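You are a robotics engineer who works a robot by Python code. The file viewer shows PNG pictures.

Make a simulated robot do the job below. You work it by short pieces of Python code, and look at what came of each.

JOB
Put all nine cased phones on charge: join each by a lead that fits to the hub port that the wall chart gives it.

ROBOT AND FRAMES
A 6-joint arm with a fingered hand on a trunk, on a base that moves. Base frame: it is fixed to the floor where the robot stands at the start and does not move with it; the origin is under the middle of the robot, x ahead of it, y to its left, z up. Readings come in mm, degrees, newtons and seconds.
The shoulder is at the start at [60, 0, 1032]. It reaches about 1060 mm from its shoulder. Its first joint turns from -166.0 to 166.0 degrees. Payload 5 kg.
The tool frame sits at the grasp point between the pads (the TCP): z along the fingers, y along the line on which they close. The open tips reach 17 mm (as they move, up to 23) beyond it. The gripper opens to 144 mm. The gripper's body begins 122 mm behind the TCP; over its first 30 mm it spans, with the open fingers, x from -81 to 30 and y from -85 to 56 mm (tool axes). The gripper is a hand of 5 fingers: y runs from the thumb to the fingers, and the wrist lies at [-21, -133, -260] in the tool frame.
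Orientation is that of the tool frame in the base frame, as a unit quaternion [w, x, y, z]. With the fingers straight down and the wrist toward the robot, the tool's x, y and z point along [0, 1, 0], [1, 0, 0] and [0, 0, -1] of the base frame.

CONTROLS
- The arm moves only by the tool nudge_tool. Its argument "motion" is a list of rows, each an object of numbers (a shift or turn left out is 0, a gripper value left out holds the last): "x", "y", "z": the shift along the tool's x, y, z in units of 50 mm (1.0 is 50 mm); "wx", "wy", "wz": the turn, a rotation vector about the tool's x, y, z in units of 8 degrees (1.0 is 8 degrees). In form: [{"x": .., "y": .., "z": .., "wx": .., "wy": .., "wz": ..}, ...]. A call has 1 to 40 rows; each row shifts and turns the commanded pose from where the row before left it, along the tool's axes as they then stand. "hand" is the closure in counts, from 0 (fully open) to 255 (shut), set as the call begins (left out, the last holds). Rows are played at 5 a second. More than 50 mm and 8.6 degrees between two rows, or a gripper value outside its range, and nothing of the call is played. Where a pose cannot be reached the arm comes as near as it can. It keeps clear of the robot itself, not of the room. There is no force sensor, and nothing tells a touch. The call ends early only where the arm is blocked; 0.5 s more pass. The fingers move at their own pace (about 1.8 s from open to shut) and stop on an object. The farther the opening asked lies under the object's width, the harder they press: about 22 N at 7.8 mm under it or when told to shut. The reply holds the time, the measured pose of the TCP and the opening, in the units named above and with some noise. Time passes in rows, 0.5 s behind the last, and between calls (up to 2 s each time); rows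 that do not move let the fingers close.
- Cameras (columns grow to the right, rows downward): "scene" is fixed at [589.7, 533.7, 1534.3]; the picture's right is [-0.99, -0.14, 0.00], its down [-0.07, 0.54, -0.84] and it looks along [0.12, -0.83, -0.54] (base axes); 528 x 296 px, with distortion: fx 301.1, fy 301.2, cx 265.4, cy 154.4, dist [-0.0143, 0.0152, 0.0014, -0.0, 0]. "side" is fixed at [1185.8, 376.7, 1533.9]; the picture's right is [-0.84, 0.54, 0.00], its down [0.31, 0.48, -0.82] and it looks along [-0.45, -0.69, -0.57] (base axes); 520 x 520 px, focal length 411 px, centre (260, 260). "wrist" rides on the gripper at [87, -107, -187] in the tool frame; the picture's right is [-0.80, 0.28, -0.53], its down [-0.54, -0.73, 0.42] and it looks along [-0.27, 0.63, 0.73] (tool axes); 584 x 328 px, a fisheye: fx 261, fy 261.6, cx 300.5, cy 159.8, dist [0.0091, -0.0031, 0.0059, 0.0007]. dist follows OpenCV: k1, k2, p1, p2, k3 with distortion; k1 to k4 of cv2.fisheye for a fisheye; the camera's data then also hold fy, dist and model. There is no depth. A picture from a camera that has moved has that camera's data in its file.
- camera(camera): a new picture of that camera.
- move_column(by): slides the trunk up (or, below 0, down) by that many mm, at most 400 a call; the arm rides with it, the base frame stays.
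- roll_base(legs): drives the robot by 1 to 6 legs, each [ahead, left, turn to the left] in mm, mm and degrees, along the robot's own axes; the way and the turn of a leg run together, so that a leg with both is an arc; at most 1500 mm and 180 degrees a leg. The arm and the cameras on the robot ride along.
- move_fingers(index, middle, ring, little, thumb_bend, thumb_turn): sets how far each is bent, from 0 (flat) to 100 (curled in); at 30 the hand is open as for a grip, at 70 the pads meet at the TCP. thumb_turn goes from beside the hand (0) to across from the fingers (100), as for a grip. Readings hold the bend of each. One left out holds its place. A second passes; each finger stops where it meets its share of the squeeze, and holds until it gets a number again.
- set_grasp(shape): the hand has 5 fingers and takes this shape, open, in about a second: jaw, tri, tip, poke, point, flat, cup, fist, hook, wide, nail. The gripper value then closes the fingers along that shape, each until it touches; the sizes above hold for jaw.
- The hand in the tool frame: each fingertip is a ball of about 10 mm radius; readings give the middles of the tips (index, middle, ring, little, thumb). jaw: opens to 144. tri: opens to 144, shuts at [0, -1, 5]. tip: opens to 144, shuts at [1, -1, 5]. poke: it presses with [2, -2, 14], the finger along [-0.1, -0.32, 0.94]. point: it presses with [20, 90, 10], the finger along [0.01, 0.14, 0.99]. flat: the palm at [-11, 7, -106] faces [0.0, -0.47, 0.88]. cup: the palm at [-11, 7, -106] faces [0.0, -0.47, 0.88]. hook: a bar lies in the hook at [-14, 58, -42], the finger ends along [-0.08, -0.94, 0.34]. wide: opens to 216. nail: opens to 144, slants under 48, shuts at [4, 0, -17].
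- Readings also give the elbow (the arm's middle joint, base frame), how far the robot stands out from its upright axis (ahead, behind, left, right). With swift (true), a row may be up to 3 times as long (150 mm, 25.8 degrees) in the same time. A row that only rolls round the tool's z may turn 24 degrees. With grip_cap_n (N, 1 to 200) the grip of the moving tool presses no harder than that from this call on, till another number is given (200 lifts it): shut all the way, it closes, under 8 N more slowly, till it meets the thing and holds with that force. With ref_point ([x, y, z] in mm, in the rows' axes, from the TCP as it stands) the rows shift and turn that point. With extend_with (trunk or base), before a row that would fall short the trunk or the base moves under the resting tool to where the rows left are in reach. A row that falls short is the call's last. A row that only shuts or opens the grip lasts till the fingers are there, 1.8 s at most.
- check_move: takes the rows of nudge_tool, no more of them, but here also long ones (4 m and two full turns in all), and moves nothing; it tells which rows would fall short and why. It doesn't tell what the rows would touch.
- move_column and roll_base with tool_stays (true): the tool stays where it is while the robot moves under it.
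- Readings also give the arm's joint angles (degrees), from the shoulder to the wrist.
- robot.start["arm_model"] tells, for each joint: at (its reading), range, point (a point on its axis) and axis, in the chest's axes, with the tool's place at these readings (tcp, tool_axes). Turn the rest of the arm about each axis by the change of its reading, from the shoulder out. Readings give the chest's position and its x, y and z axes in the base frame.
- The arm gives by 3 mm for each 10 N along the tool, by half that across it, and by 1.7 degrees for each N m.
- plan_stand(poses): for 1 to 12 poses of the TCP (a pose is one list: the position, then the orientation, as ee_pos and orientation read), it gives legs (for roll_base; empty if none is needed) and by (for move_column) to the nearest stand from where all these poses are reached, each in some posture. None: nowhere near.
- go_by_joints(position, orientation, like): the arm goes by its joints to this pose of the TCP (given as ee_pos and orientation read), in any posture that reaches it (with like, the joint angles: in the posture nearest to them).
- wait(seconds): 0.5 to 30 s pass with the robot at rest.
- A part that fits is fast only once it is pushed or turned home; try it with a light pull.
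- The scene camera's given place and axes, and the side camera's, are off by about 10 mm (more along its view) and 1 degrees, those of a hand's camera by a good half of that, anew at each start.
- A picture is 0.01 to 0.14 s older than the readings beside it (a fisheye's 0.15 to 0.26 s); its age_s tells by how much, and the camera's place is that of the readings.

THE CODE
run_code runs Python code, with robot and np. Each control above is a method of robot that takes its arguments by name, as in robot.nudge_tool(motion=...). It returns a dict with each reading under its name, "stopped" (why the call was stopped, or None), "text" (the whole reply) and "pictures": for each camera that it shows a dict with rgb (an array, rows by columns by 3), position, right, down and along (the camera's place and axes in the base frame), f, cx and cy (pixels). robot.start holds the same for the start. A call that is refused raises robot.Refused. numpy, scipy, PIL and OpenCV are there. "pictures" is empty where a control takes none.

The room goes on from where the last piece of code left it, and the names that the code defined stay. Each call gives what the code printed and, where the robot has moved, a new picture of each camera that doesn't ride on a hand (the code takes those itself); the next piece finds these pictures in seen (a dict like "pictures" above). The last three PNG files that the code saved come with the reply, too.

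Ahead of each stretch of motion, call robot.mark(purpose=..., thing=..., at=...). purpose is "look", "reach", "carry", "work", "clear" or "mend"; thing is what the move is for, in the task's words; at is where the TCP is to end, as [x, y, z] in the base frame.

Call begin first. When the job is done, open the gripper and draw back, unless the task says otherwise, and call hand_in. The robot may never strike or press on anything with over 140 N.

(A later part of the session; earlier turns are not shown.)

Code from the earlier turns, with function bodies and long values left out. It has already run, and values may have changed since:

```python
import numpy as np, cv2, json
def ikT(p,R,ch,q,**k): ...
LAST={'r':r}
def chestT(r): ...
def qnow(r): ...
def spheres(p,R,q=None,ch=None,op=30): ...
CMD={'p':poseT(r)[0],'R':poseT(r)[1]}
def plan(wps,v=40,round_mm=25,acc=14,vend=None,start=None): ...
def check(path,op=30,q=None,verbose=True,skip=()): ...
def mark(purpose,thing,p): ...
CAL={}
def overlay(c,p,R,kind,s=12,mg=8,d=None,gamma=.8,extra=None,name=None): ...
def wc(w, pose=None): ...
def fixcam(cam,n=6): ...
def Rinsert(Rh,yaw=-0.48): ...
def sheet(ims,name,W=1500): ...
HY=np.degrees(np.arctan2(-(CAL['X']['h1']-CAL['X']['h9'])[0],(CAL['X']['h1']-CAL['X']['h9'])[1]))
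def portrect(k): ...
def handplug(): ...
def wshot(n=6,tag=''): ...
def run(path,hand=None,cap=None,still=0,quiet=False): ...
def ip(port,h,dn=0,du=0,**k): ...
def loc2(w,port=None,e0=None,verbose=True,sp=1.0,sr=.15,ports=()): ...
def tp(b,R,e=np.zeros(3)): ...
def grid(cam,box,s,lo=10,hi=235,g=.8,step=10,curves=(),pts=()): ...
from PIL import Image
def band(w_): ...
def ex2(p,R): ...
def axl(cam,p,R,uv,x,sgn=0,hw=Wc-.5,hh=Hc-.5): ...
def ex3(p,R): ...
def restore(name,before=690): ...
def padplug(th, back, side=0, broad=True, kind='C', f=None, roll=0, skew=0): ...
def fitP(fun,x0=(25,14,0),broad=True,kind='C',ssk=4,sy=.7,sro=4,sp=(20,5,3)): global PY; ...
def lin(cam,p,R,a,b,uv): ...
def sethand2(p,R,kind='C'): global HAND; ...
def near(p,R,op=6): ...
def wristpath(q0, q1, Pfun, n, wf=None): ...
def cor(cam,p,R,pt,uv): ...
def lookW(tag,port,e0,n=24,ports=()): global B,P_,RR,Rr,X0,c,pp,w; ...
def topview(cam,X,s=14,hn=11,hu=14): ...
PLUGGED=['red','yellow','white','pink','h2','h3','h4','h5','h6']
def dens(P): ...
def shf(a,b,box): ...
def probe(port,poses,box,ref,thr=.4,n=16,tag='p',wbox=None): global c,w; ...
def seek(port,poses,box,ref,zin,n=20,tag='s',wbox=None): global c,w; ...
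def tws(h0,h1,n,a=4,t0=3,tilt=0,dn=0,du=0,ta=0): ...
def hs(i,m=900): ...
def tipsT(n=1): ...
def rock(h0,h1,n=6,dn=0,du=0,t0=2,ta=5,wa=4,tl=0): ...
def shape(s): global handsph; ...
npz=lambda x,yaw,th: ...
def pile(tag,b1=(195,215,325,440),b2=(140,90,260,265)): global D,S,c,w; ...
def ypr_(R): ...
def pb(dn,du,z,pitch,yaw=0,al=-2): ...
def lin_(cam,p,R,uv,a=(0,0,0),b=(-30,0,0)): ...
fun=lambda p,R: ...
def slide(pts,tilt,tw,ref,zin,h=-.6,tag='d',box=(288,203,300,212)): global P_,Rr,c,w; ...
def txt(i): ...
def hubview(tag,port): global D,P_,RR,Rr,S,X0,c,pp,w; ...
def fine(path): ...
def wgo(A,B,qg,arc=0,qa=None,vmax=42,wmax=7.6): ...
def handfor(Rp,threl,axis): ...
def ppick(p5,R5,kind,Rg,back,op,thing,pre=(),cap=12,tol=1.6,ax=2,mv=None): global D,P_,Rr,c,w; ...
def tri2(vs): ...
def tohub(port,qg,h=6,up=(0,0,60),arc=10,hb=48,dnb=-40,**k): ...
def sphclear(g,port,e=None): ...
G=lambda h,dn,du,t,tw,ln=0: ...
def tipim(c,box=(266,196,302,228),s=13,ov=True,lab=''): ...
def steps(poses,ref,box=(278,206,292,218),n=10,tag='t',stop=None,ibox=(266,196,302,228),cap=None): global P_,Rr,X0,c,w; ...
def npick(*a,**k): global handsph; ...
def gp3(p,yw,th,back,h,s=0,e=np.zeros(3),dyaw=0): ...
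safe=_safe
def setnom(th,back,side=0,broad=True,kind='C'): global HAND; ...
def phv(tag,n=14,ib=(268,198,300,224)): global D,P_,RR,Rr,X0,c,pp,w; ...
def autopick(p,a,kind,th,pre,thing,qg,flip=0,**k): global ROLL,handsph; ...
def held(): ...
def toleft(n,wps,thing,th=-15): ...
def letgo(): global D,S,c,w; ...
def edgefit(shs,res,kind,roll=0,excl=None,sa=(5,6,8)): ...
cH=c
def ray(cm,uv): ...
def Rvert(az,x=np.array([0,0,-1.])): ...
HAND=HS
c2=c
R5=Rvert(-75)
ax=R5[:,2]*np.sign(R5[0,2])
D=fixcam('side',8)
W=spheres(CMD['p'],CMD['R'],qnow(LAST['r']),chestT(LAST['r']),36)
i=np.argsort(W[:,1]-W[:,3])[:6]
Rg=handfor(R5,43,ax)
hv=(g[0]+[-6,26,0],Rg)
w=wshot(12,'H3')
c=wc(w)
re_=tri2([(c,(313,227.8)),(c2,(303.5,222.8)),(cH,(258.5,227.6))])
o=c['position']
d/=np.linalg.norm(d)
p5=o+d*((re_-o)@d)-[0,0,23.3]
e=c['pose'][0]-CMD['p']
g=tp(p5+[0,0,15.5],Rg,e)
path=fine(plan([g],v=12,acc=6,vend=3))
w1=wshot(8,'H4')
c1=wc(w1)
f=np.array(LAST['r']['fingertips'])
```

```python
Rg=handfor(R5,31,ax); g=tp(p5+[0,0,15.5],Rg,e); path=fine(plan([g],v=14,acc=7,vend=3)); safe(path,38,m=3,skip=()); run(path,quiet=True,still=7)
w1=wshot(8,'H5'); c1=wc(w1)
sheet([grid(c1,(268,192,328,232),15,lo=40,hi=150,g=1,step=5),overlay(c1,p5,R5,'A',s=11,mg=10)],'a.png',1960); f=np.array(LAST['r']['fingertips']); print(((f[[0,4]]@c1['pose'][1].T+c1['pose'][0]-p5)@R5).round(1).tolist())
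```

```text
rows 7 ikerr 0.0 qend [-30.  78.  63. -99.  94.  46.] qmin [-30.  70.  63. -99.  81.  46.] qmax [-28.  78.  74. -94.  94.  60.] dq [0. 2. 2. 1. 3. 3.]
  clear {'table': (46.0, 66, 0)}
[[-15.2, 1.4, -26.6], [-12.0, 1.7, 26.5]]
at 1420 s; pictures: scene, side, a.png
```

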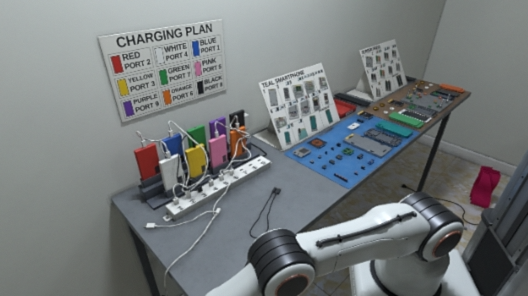

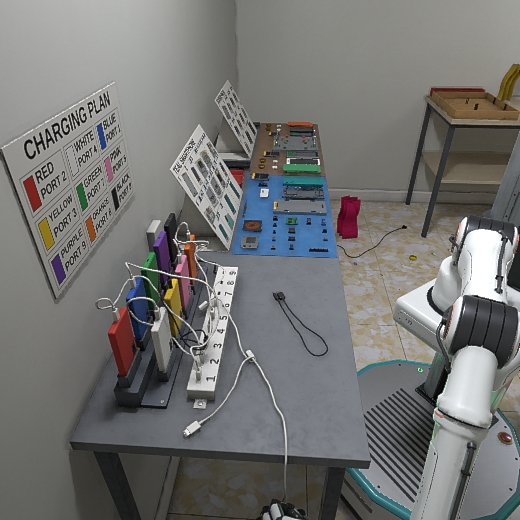

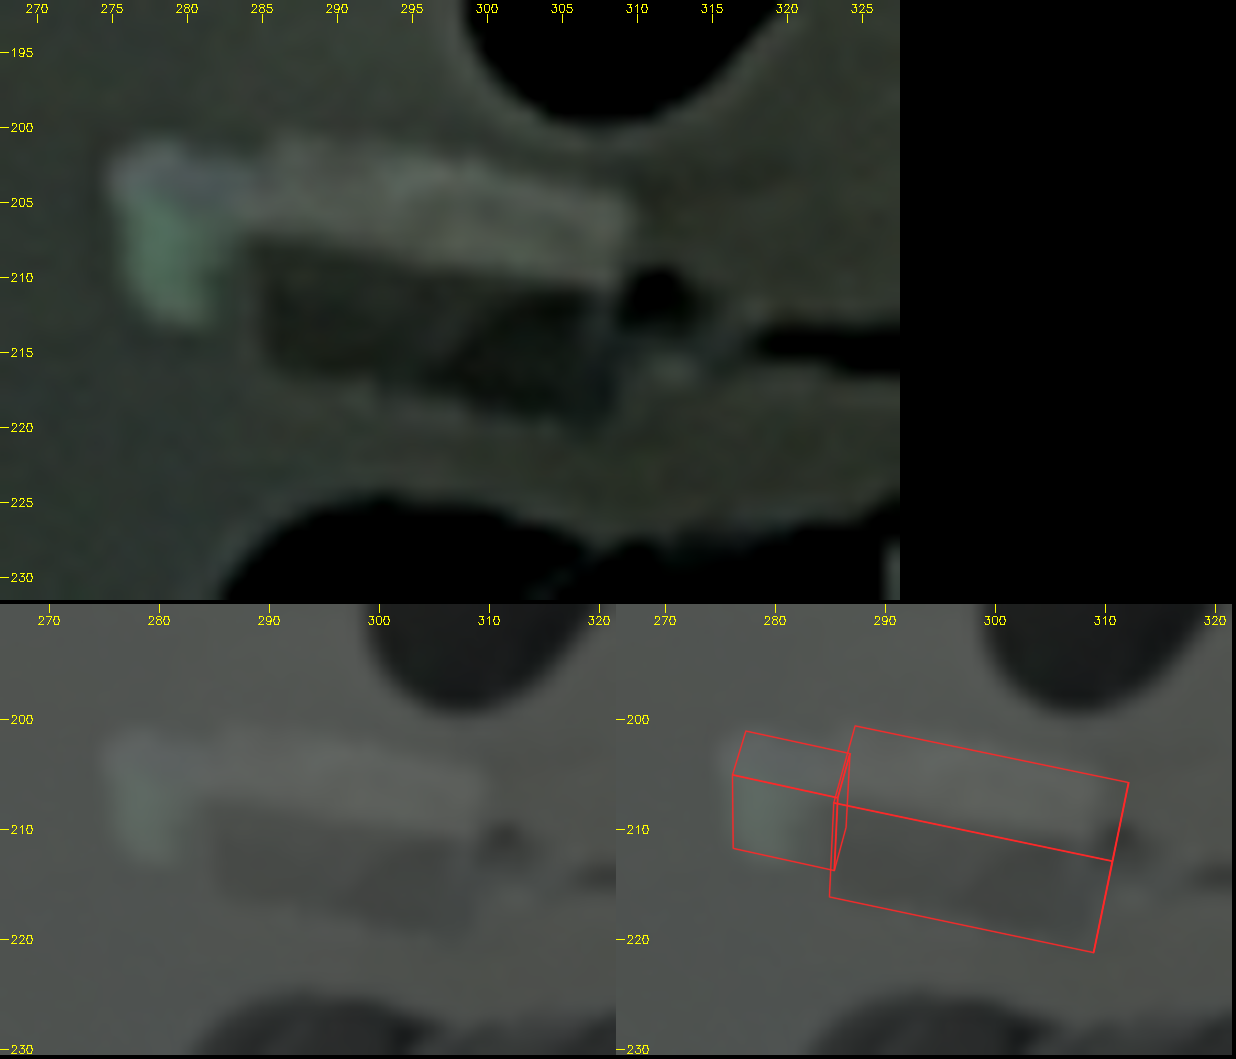

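```python
run([(CMD['p']+[0,0,2]-R5[:,1]*1.2,CMD['R'])],quiet=True); run([],hand=255,cap=3,still=5,quiet=True); run([],cap=12,still=1,quiet=True)
w=wshot(8,'H6'); c=wc(w); P_,Rr=c['pose']; setnom(35,15.5,0,True,'A'); ph,Rh=handplug(); print(held()); o1=[grid(c,(268,192,328,232),12,lo=30,hi=150,g=1,step=5),overlay(c,P_+Rr@ph,Rr@Rh,'A',s=9,mg=6)]; sheet(o1,'b.png',1960)
port='h7'; ERR=np.array([-.5,-1.5,-1.5]); assert 23.5<held()<27
qh,e_,_=ikT(*ip('h7',40,dn=-30,tilt=12),chestT(LAST['r']),np.array([20,25,100,-90,60,50.])); print(qh.round(0))
A=(CMD['p']+[-5,60,30],CMD['R']); A2=(CMD['p']+[-10,70,290],CMD['R']); B0=ip('h7',70,dn=-75,du=40,tilt=12)
path=plan([A,A2],v=45,acc=12,vend=20,round_mm=30); q2=check(path,2,verbose=False)[2][-1]; path=fine(path+wgo(A2,B0,qh,arc=15,qa=q2)+plan([ip('h7',42,dn=-25,du=5,tilt=12),ip('h7',22,dn=-6,tilt=12)],start=B0,v=20,acc=10,vend=4,round_mm=15)); safe(path,2,m=2,skip=())
for k in ('h6','h5','h4'): print(k,[sphclear(ip('h7',h,tilt=t),k) for h,t in ((2,10),(-9,0))])
mark('carry','hub plug of the green phone\'s lead to port 7',ip('h7',3)[0]); run(path,still=1,quiet=True)
im=phv('J0',ib=(262,192,312,228)); S=fixcam('scene',10); sheet(im[:2]+[grid(c,(190,150,350,270),5,g=.7,step=20,curves=[portrect('h7')]),grid(S,(190,120,290,220),6,step=20),grid(D,(170,250,300,440),4,step=20)],'a.png',1960)
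```

```text
24.0
[ 14.  16. 114. -96.  62.  52.]
rows 34 ikerr 0.0 qend [ 15.  21. 110. -97.  60.  53.] qmin [ -33.   10.   49. -102.   60.   14.] qmax [ 15.  81. 117. -93. 110.  53.] dq [4. 5. 6. 1. 4. 6.]
  clear {'table': (53.9, 11, 5), 'hub': (35.2, 11, 33), 'front': (15.0, 54, 33), 'rack': (48.7, 0, 33), 'plate': (64.5, 0, 33)}
h6 [(np.float64(18.3), 14, np.float64(18.5), 14), (np.float64(9.9), 14, np.float64(6.1), 28)]
h5 [(np.float64(46.7), 17, np.float64(40.1), 17), (np.float64(30.7), 17, np.float64(21.9), 55)]
h4 [(np.float64(74.2), 18, np.float64(58.0), 55), (np.float64(43.2), 55, np.float64(23.5), 56)]
J0 tip [-3.9 -1.4 24.5] err [ 1.7 -2.7  1. ] [1.9, 11.2, 5.8] [0.0, -13.6, 4.9]
at 1431 s; pictures: scene, side, b.png, a.png
```

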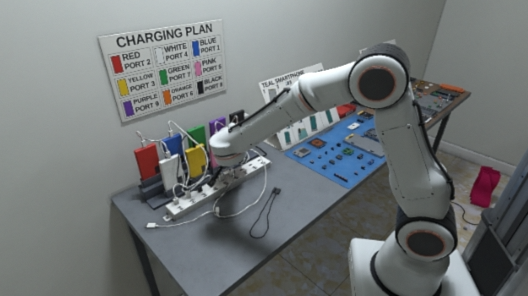

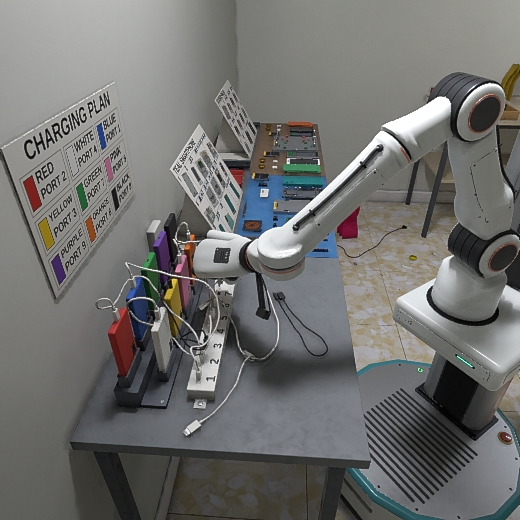

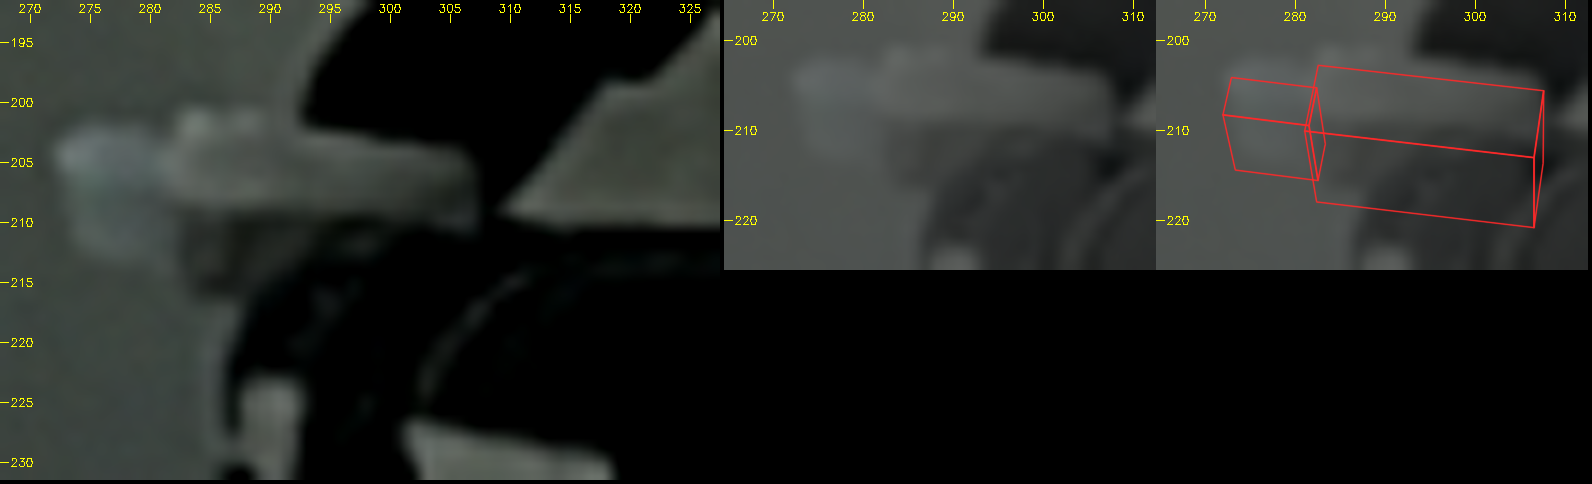

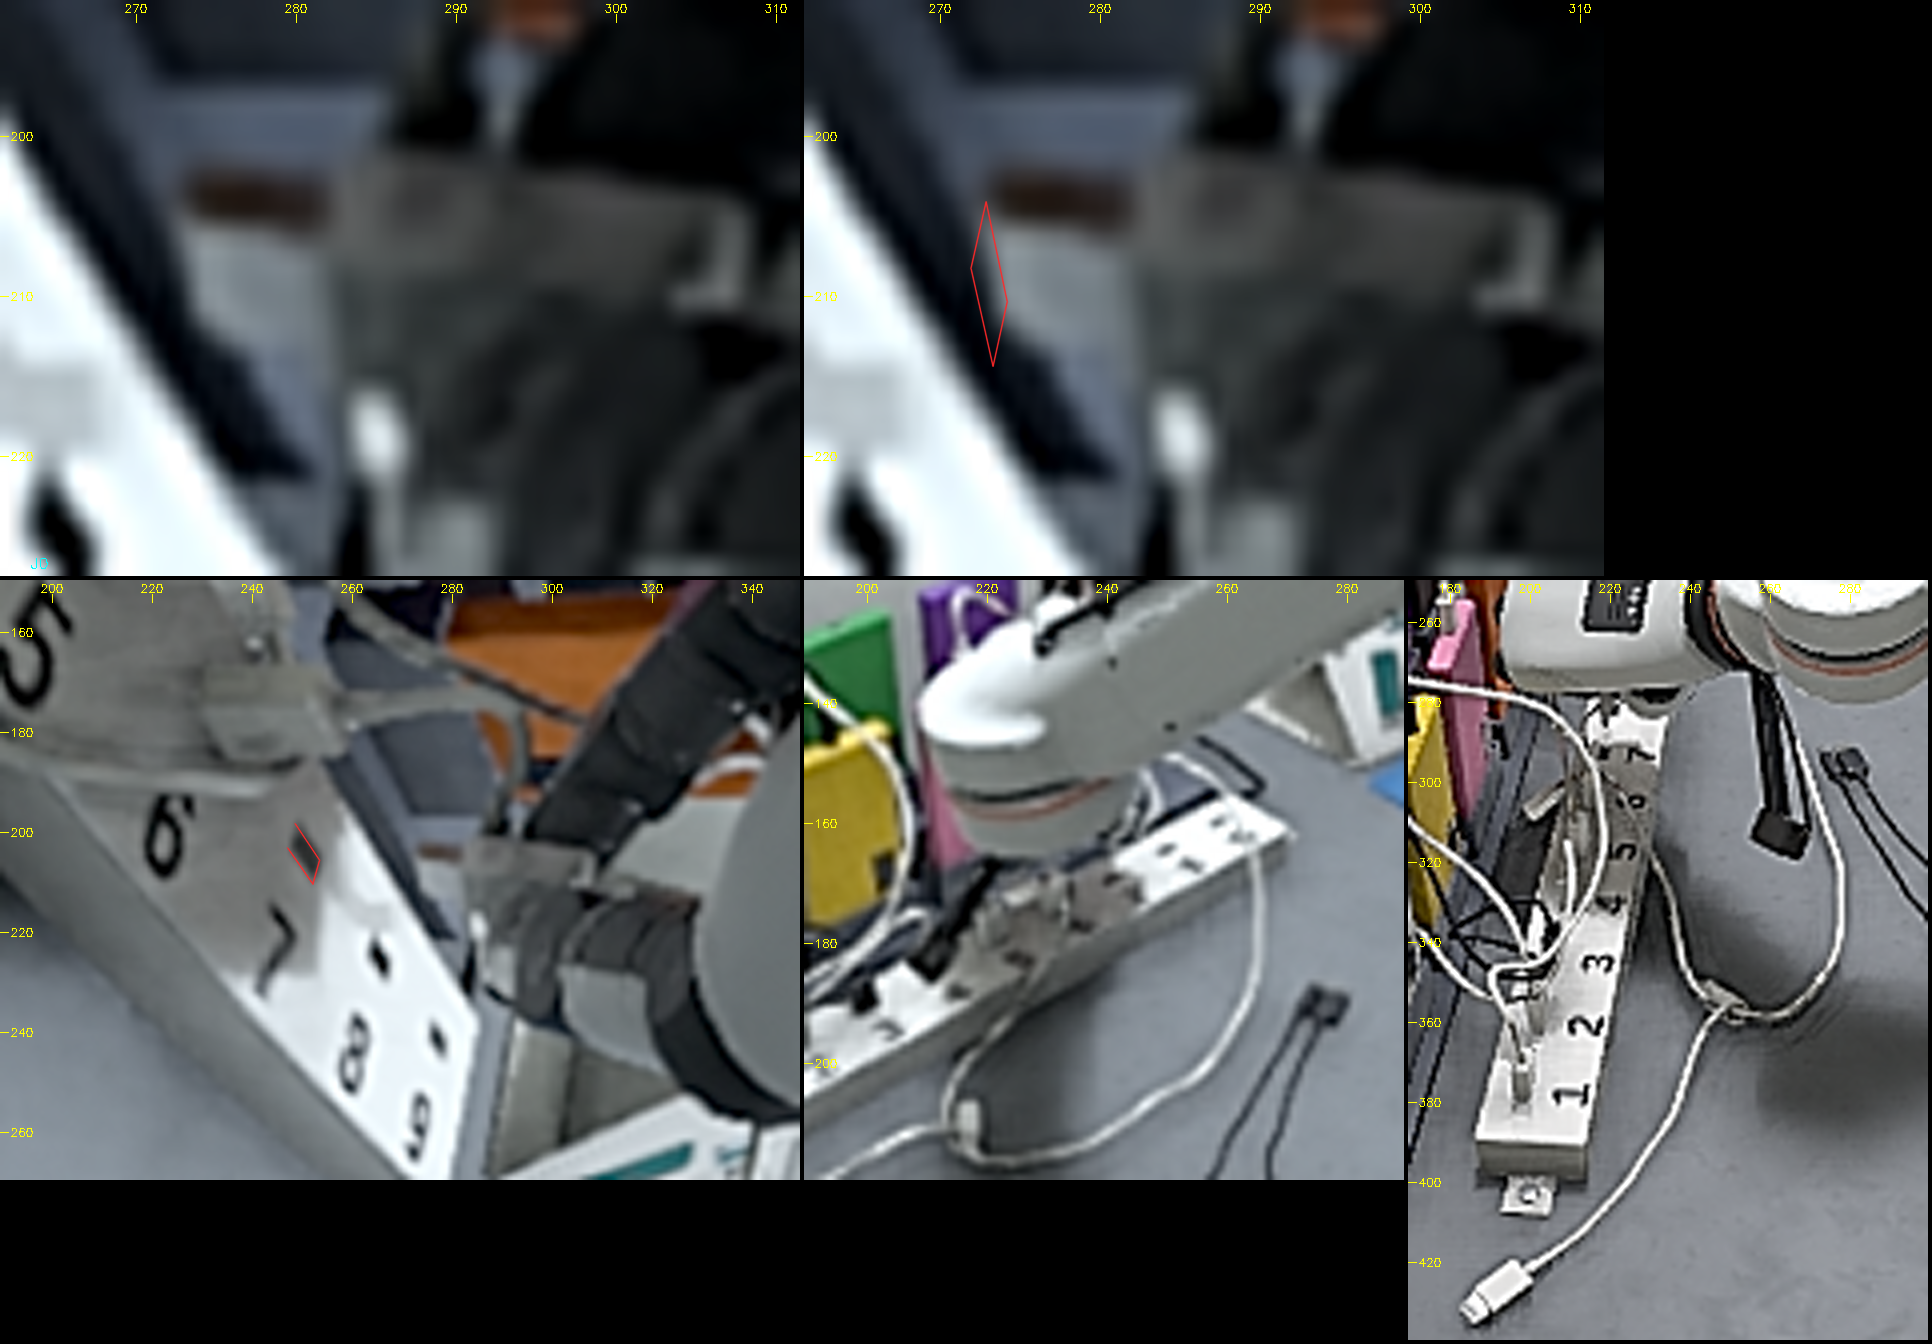

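```python
fun=lambda p,R:np.r_[cor(c,p,R,(9,-5.8,-2.1),(273,202.3))/.5,cor(c,p,R,(9,-5.8,2.1),(272.6,205.8))/.5,cor(c,p,R,(9,5.8,2.1),(274,212.3))/.6,lin_(c,p,R,(285,201),(0,-7.3,-3.7),(-23,-7.3,-3.7))/.4,lin_(c,p,R,(306,203.8),(0,-7.3,-3.7),(-23,-7.3,-3.7))/.4,lin_(c,p,R,(286,208.6),(0,-7.6,3.5),(-23,-7.6,3.5))/.6,lin_(c,p,R,(305,204.5),(-23.3,-7.6,3.5),(-23.3,-7.6,-3.5))/3,cor(c,p,R,(-23.3,-7.3,-3.7),(307.3,204.2))/.8]
pp,RR=fitP(fun,x0=(35,15.5,0),broad=True,kind='A',ssk=2,sy=.5,sro=3,sp=(10,3,4)); sethand2(pp,RR,'A'); print(HAND['tip'].round(1)); Image.fromarray(overlay(c,pp,RR,'A',s=12,mg=5)).save('b.png')
ERR=np.array([.6,-2.2,0.]); run(plan([ip('h7',12,dn=-2,du=1.5,tilt=10),ip('h7',4.5,du=1.5,tilt=10)],v=12,acc=6,vend=3,round_mm=5),quiet=True,still=1)
im=phv('J1',ib=(262,194,298,222)); sheet(im[:2]+[grid(c,(230,165,330,245),7,g=.7)],'a.png',1960)
```

```text
th,back,side,skew,roll,dy [39.  15.8 -3.  -0.6  0.3  0.1] sd [2.3 0.4 1.  1.4 2.4 0.5] res [ 0.4 -0.4 -1.1  0.2  0.3 -0.2 -0.8 -0.2  0.7 -0.8  0.2 -0.2]
[22.  -3.5 18.6]
J1 tip [0.8 0.8 5.1] err [ 1.4 -2.7  0.6] [1.9, 11.2, 5.8] [0.0, -13.6, 4.9]
at 1433 s; pictures: scene, side, b.png, a.png
```

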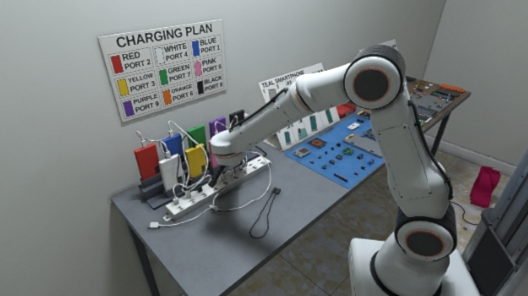

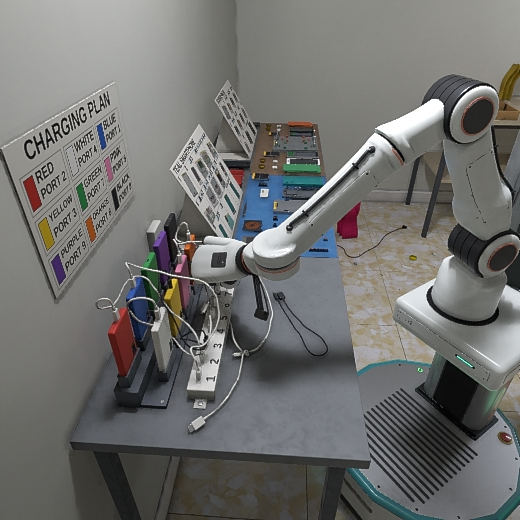

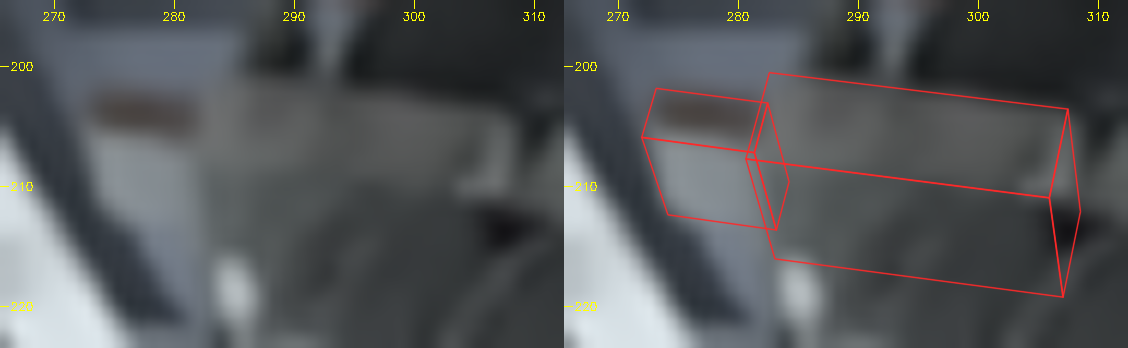

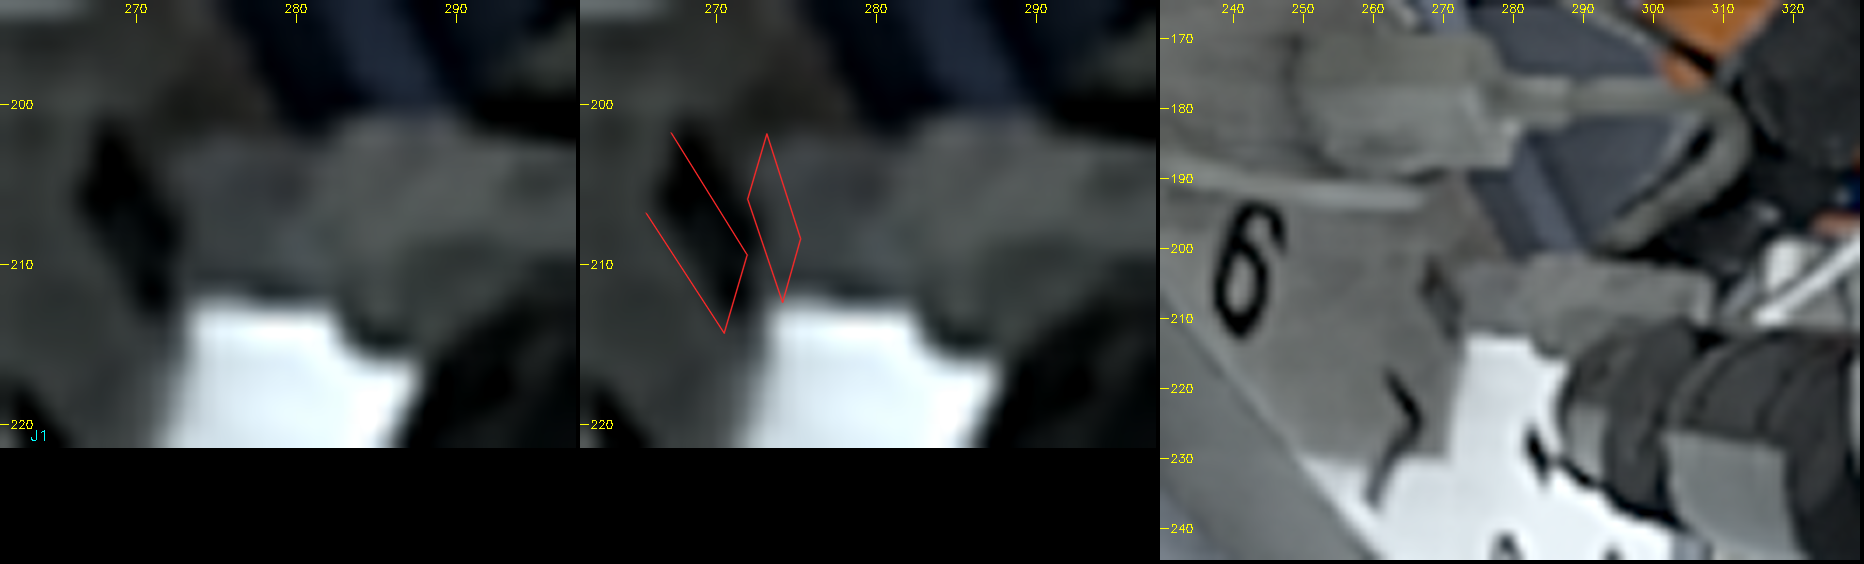

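```python
ERR=np.array([.7,-2.6,.2]); mark('work','hub plug of the green phone\'s lead into port 7',G(-9,0,0,0,0)[0])
out=steps([[G(2.6,0,1.6,10,0),G(1.2,0,1.6,10,0)],[G(.4,0,1.6,10,1.5),G(-.4,0,1.6,10,0)],[G(-.9,0,.6,10,-1.5),G(-1.3,0,-.6,10,0)],[G(-1.7,0,-.7,5,1.5),G(-2.4,0,-.4,1,0)]],'J1',box=(280,198,300,216),tag='j',ibox=(262,194,298,222),stop=lambda o,d,s:np.hypot(*s)>1.6)
```

```text
0 tip [1.  1.5 3.2] derr [1.  0.1 2. ] px [0.2 0.2] read-ERR [-0.8  2.2 -0. ] w 4.5 [1.9, 11.2, 5.8] [0.0, -13.6, 4.9]
1 tip [ 1.   1.  -0.4] derr [ 1.2 -0.4  0.1] px [0.4 0.3] read-ERR [-1.   2.8 -0.3] w 4.5 [1.9, 11.2, 5.8] [0.0, -13.6, 4.9]
2 tip [ 1.  -0.  -0.8] derr [1.1 0.7 0.6] px [0.6 0.1] read-ERR [-0.8  2.1 -0.1] w 4.5 [1.9, 11.2, 5.8] [0.0, -13.6, 4.9]
3 tip [ 0.5  0.1 -0.4] derr [0.5 0.5 2. ] px [ 1.  -0.1] read-ERR [-0.   1.3 -0. ] w 4.5 [1.9, 11.2, 5.8] [0.0, -13.6, 4.9]
at 1436 s; pictures: scene, side, a.png
```

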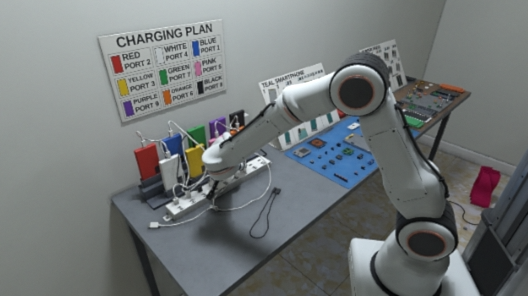

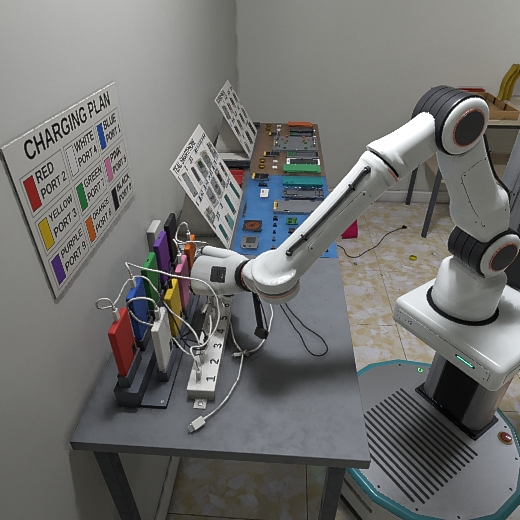

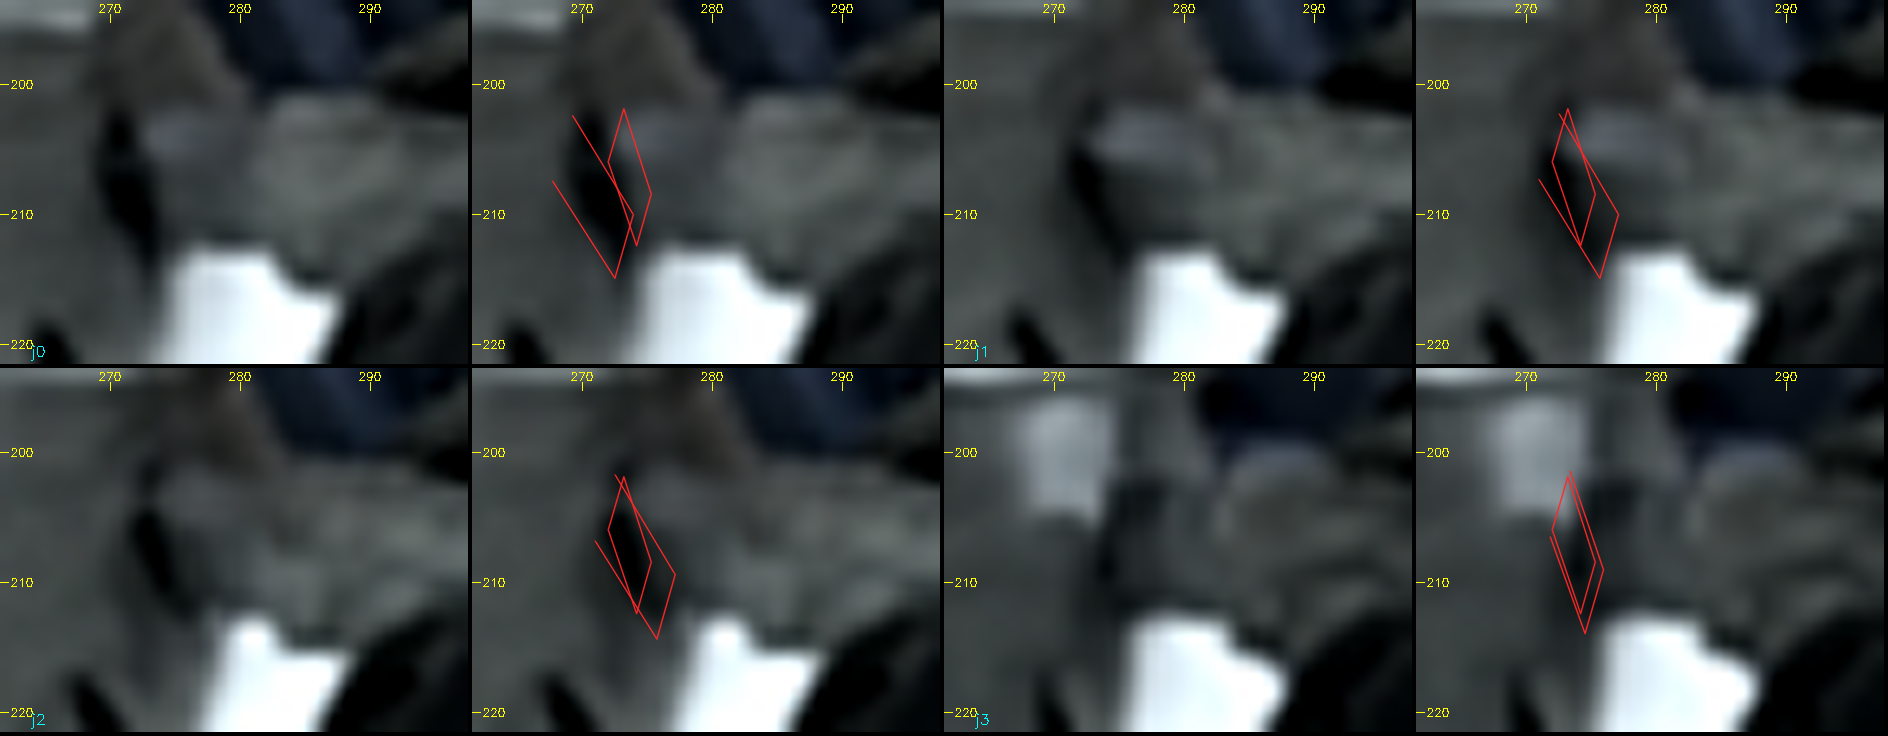

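```python
out=steps([rock(-2.4,-5.5,6,-.2,0,t0=0,ta=3,wa=4),rock(-5.5,-8.5,6,-.2,0,t0=0,ta=3,wa=4)],'J1',box=(296,200,310,212),tag='k',cap=16,ibox=(262,192,312,222),stop=lambda o,d,s:s[0]>3.5)
```

```text
0 tip [ 0.1  0.9 -1.9] derr [0.3 1.  3.6] px [ 1.2 -0.3] read-ERR [0.7 0.6 1.6] w 3.8 [2.7, 11.6, 6.4] [-1.7, -11.7, 4.4]
1 tip [ 0.2  1.1 -6.3] derr [0.4 1.2 2.2] px [ 1.3 -0.6] read-ERR [0.5 1.8 3.4] w 4.0 [2.7, 11.6, 6.4] [-1.7, -11.7, 4.4]
at 1439 s; pictures: scene, side, a.png
```

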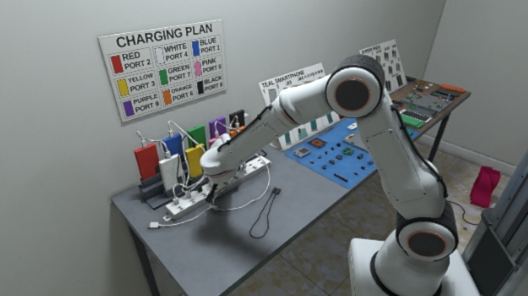

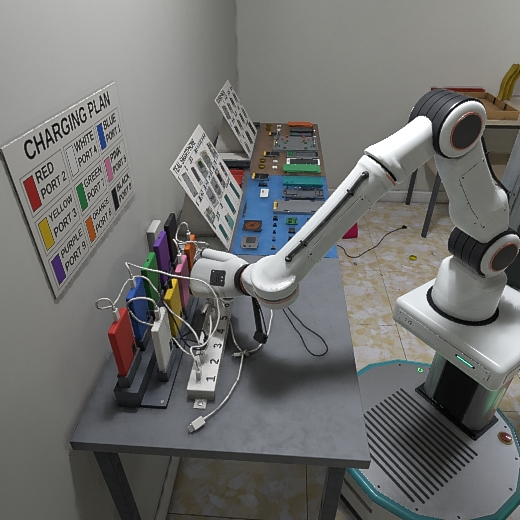

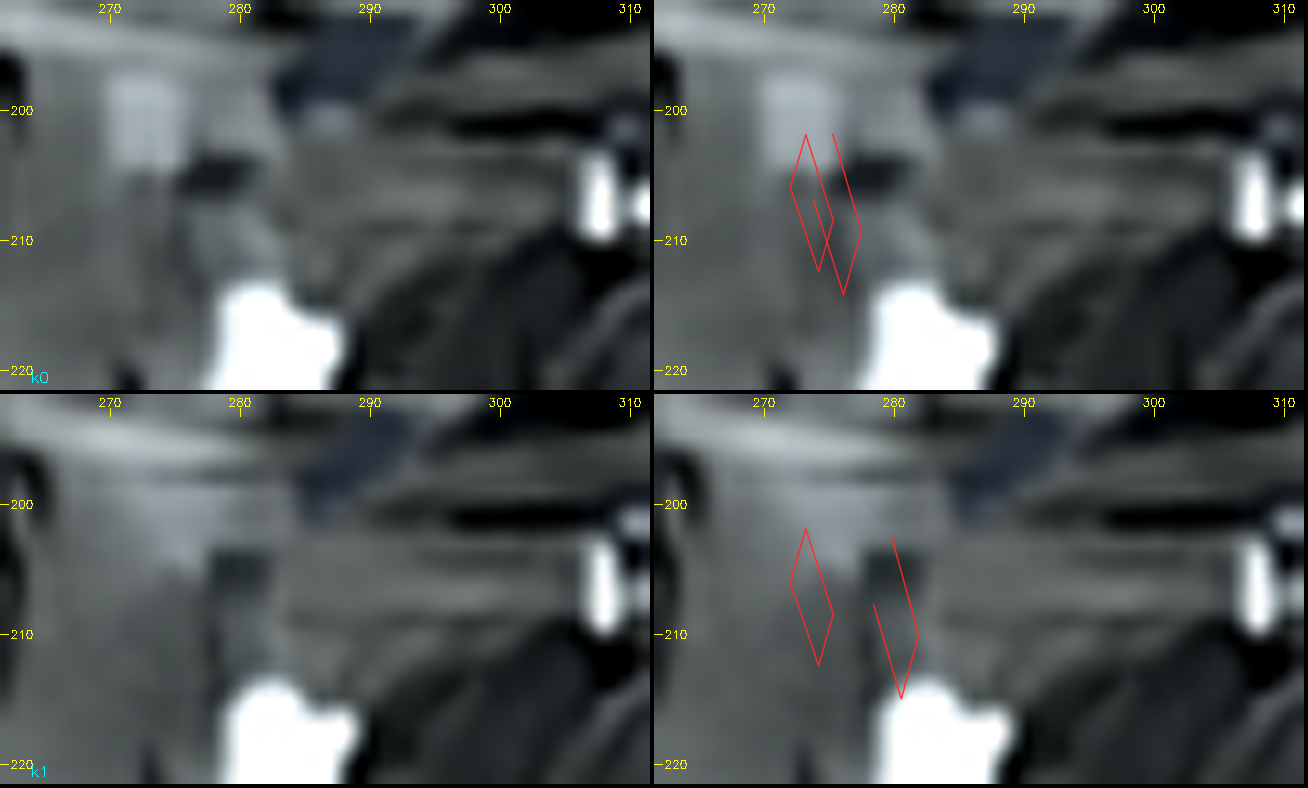

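```python
out=steps([rock(-8.5,-12.5,6,-.2,-.3,t0=0,ta=3,wa=4),rock(-12.5,-15.5,6,-.2,-.3,t0=0,ta=2.5,wa=3),rock(-15.5,-17,3,-.2,-.3,t0=0,ta=1.5,wa=2)],'J1',box=(296,200,310,212),tag='l',ibox=(266,192,312,222))
```

```text
0 tip [ 0.6  0.9 -9.8] derr [0.7 1.4 2.7] px [-5.8 -0.2] read-ERR [0.7 3.6 4.3] w 4.1 [2.7, 11.6, 6.4] [-3.0, -11.4, 3.1]
1 tip [  0.7   1.1 -13.2] derr [0.8 1.6 2.3] px [-2.6 -0.3] read-ERR [0.4 2.9 3.5] w 4.1 [2.7, 11.6, 6.4] [-3.0, -11.4, 3.1]
2 tip [  0.4   1.1 -14.3] derr [0.6 1.6 2.7] px [-5.6 -0.5] read-ERR [0.6 2.9 4.3] w 4.1 [2.7, 11.6, 6.4] [-3.0, -11.4, 3.1]
at 1444 s; pictures: scene, side, a.png
```

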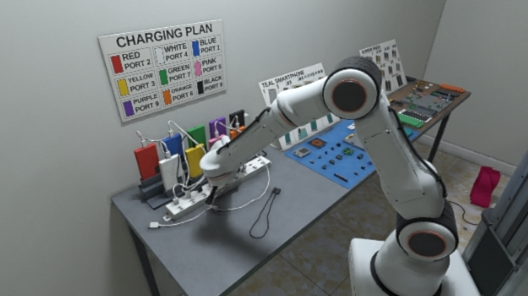

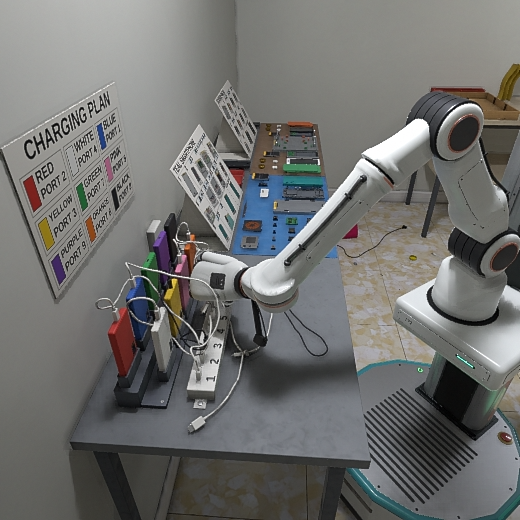

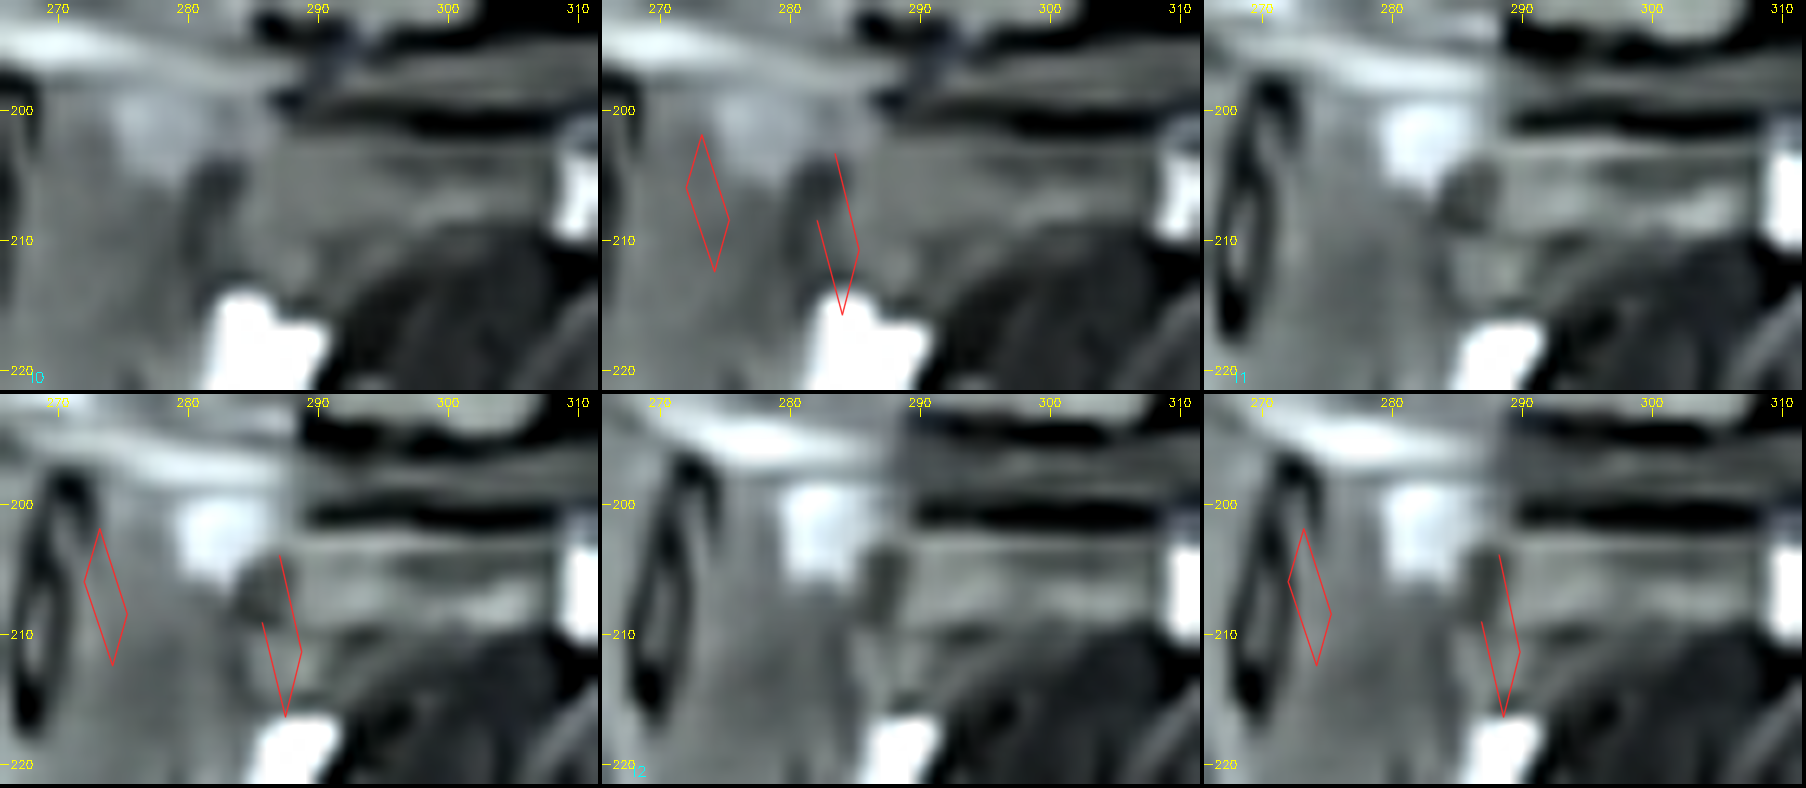

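```python
out=steps([[G(-13,-.2,-.3,0,0),G(-10.5,-.2,-.3,0,0),G(-8.8,-.2,-.3,0,0)]],'J1',box=(296,200,310,212),tag='m',ibox=(266,192,312,222),cap=12)
run([G(-10,-.2,-.3,0,0)],hand=220,still=2,quiet=True); p0,R0=CMD['p'].copy(),CMD['R'].copy()
path=plan([(p0+[0,8,22],R0),(p0+[-4,30,70],R0),(p0+[-75,45,95],R0)],v=22,acc=8,round_mm=14); safe(path,20,m=-1); mark('clear','hub plug in port 7',path[-1][0]); run(path,quiet=True,still=1); PLUGGED.append('h7')
w=wshot(14,'h7done'); c=loc2(w,'h7',e0=ERR,verbose=False); D=fixcam('side',20); S=fixcam('scene',16); Rv_=Rinsert(np.eye(3),HY)
sheet([overlay(c,CAL['X'][k],Rv_,'A',s=9,mg=4,gamma=.8) for k in ('h7','h6','h5')]+[grid(c,(130,120,330,260),4,step=20),grid(D,(170,250,340,440),4,step=20),grid(S,(140,115,300,245),5,step=20)],'b.png',1960)
```

```text
0 tip [-0.6  0.8 -9.9] derr [-0.2  1.3 -1.1] px [-1.8  0.1] read-ERR [-1.2  2.  -2.5] w 3.2 [1.3, 12.7, 6.3] [-2.1, -11.2, 3.7]
rows 9 ikerr 0.0 qend [  5.  13. 113. -96.  77.  39.] qmin [   5.   13.  104. -102.   67.   39.] qmax [ 13.  28. 113. -96.  77.  50.] dq [2. 3. 3. 2. 2. 3.]
  clear {'table': (38.6, 11, 0), 'hub': (8.6, 11, 0), 'front': (6.8, 54, 0), 'back': (64.8, 54, 0), 'rack': (26.1, 3, 0), 'plate': (36.0, 0, 0)}
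at 1448 s; pictures: scene, side, a.png, b.png
```

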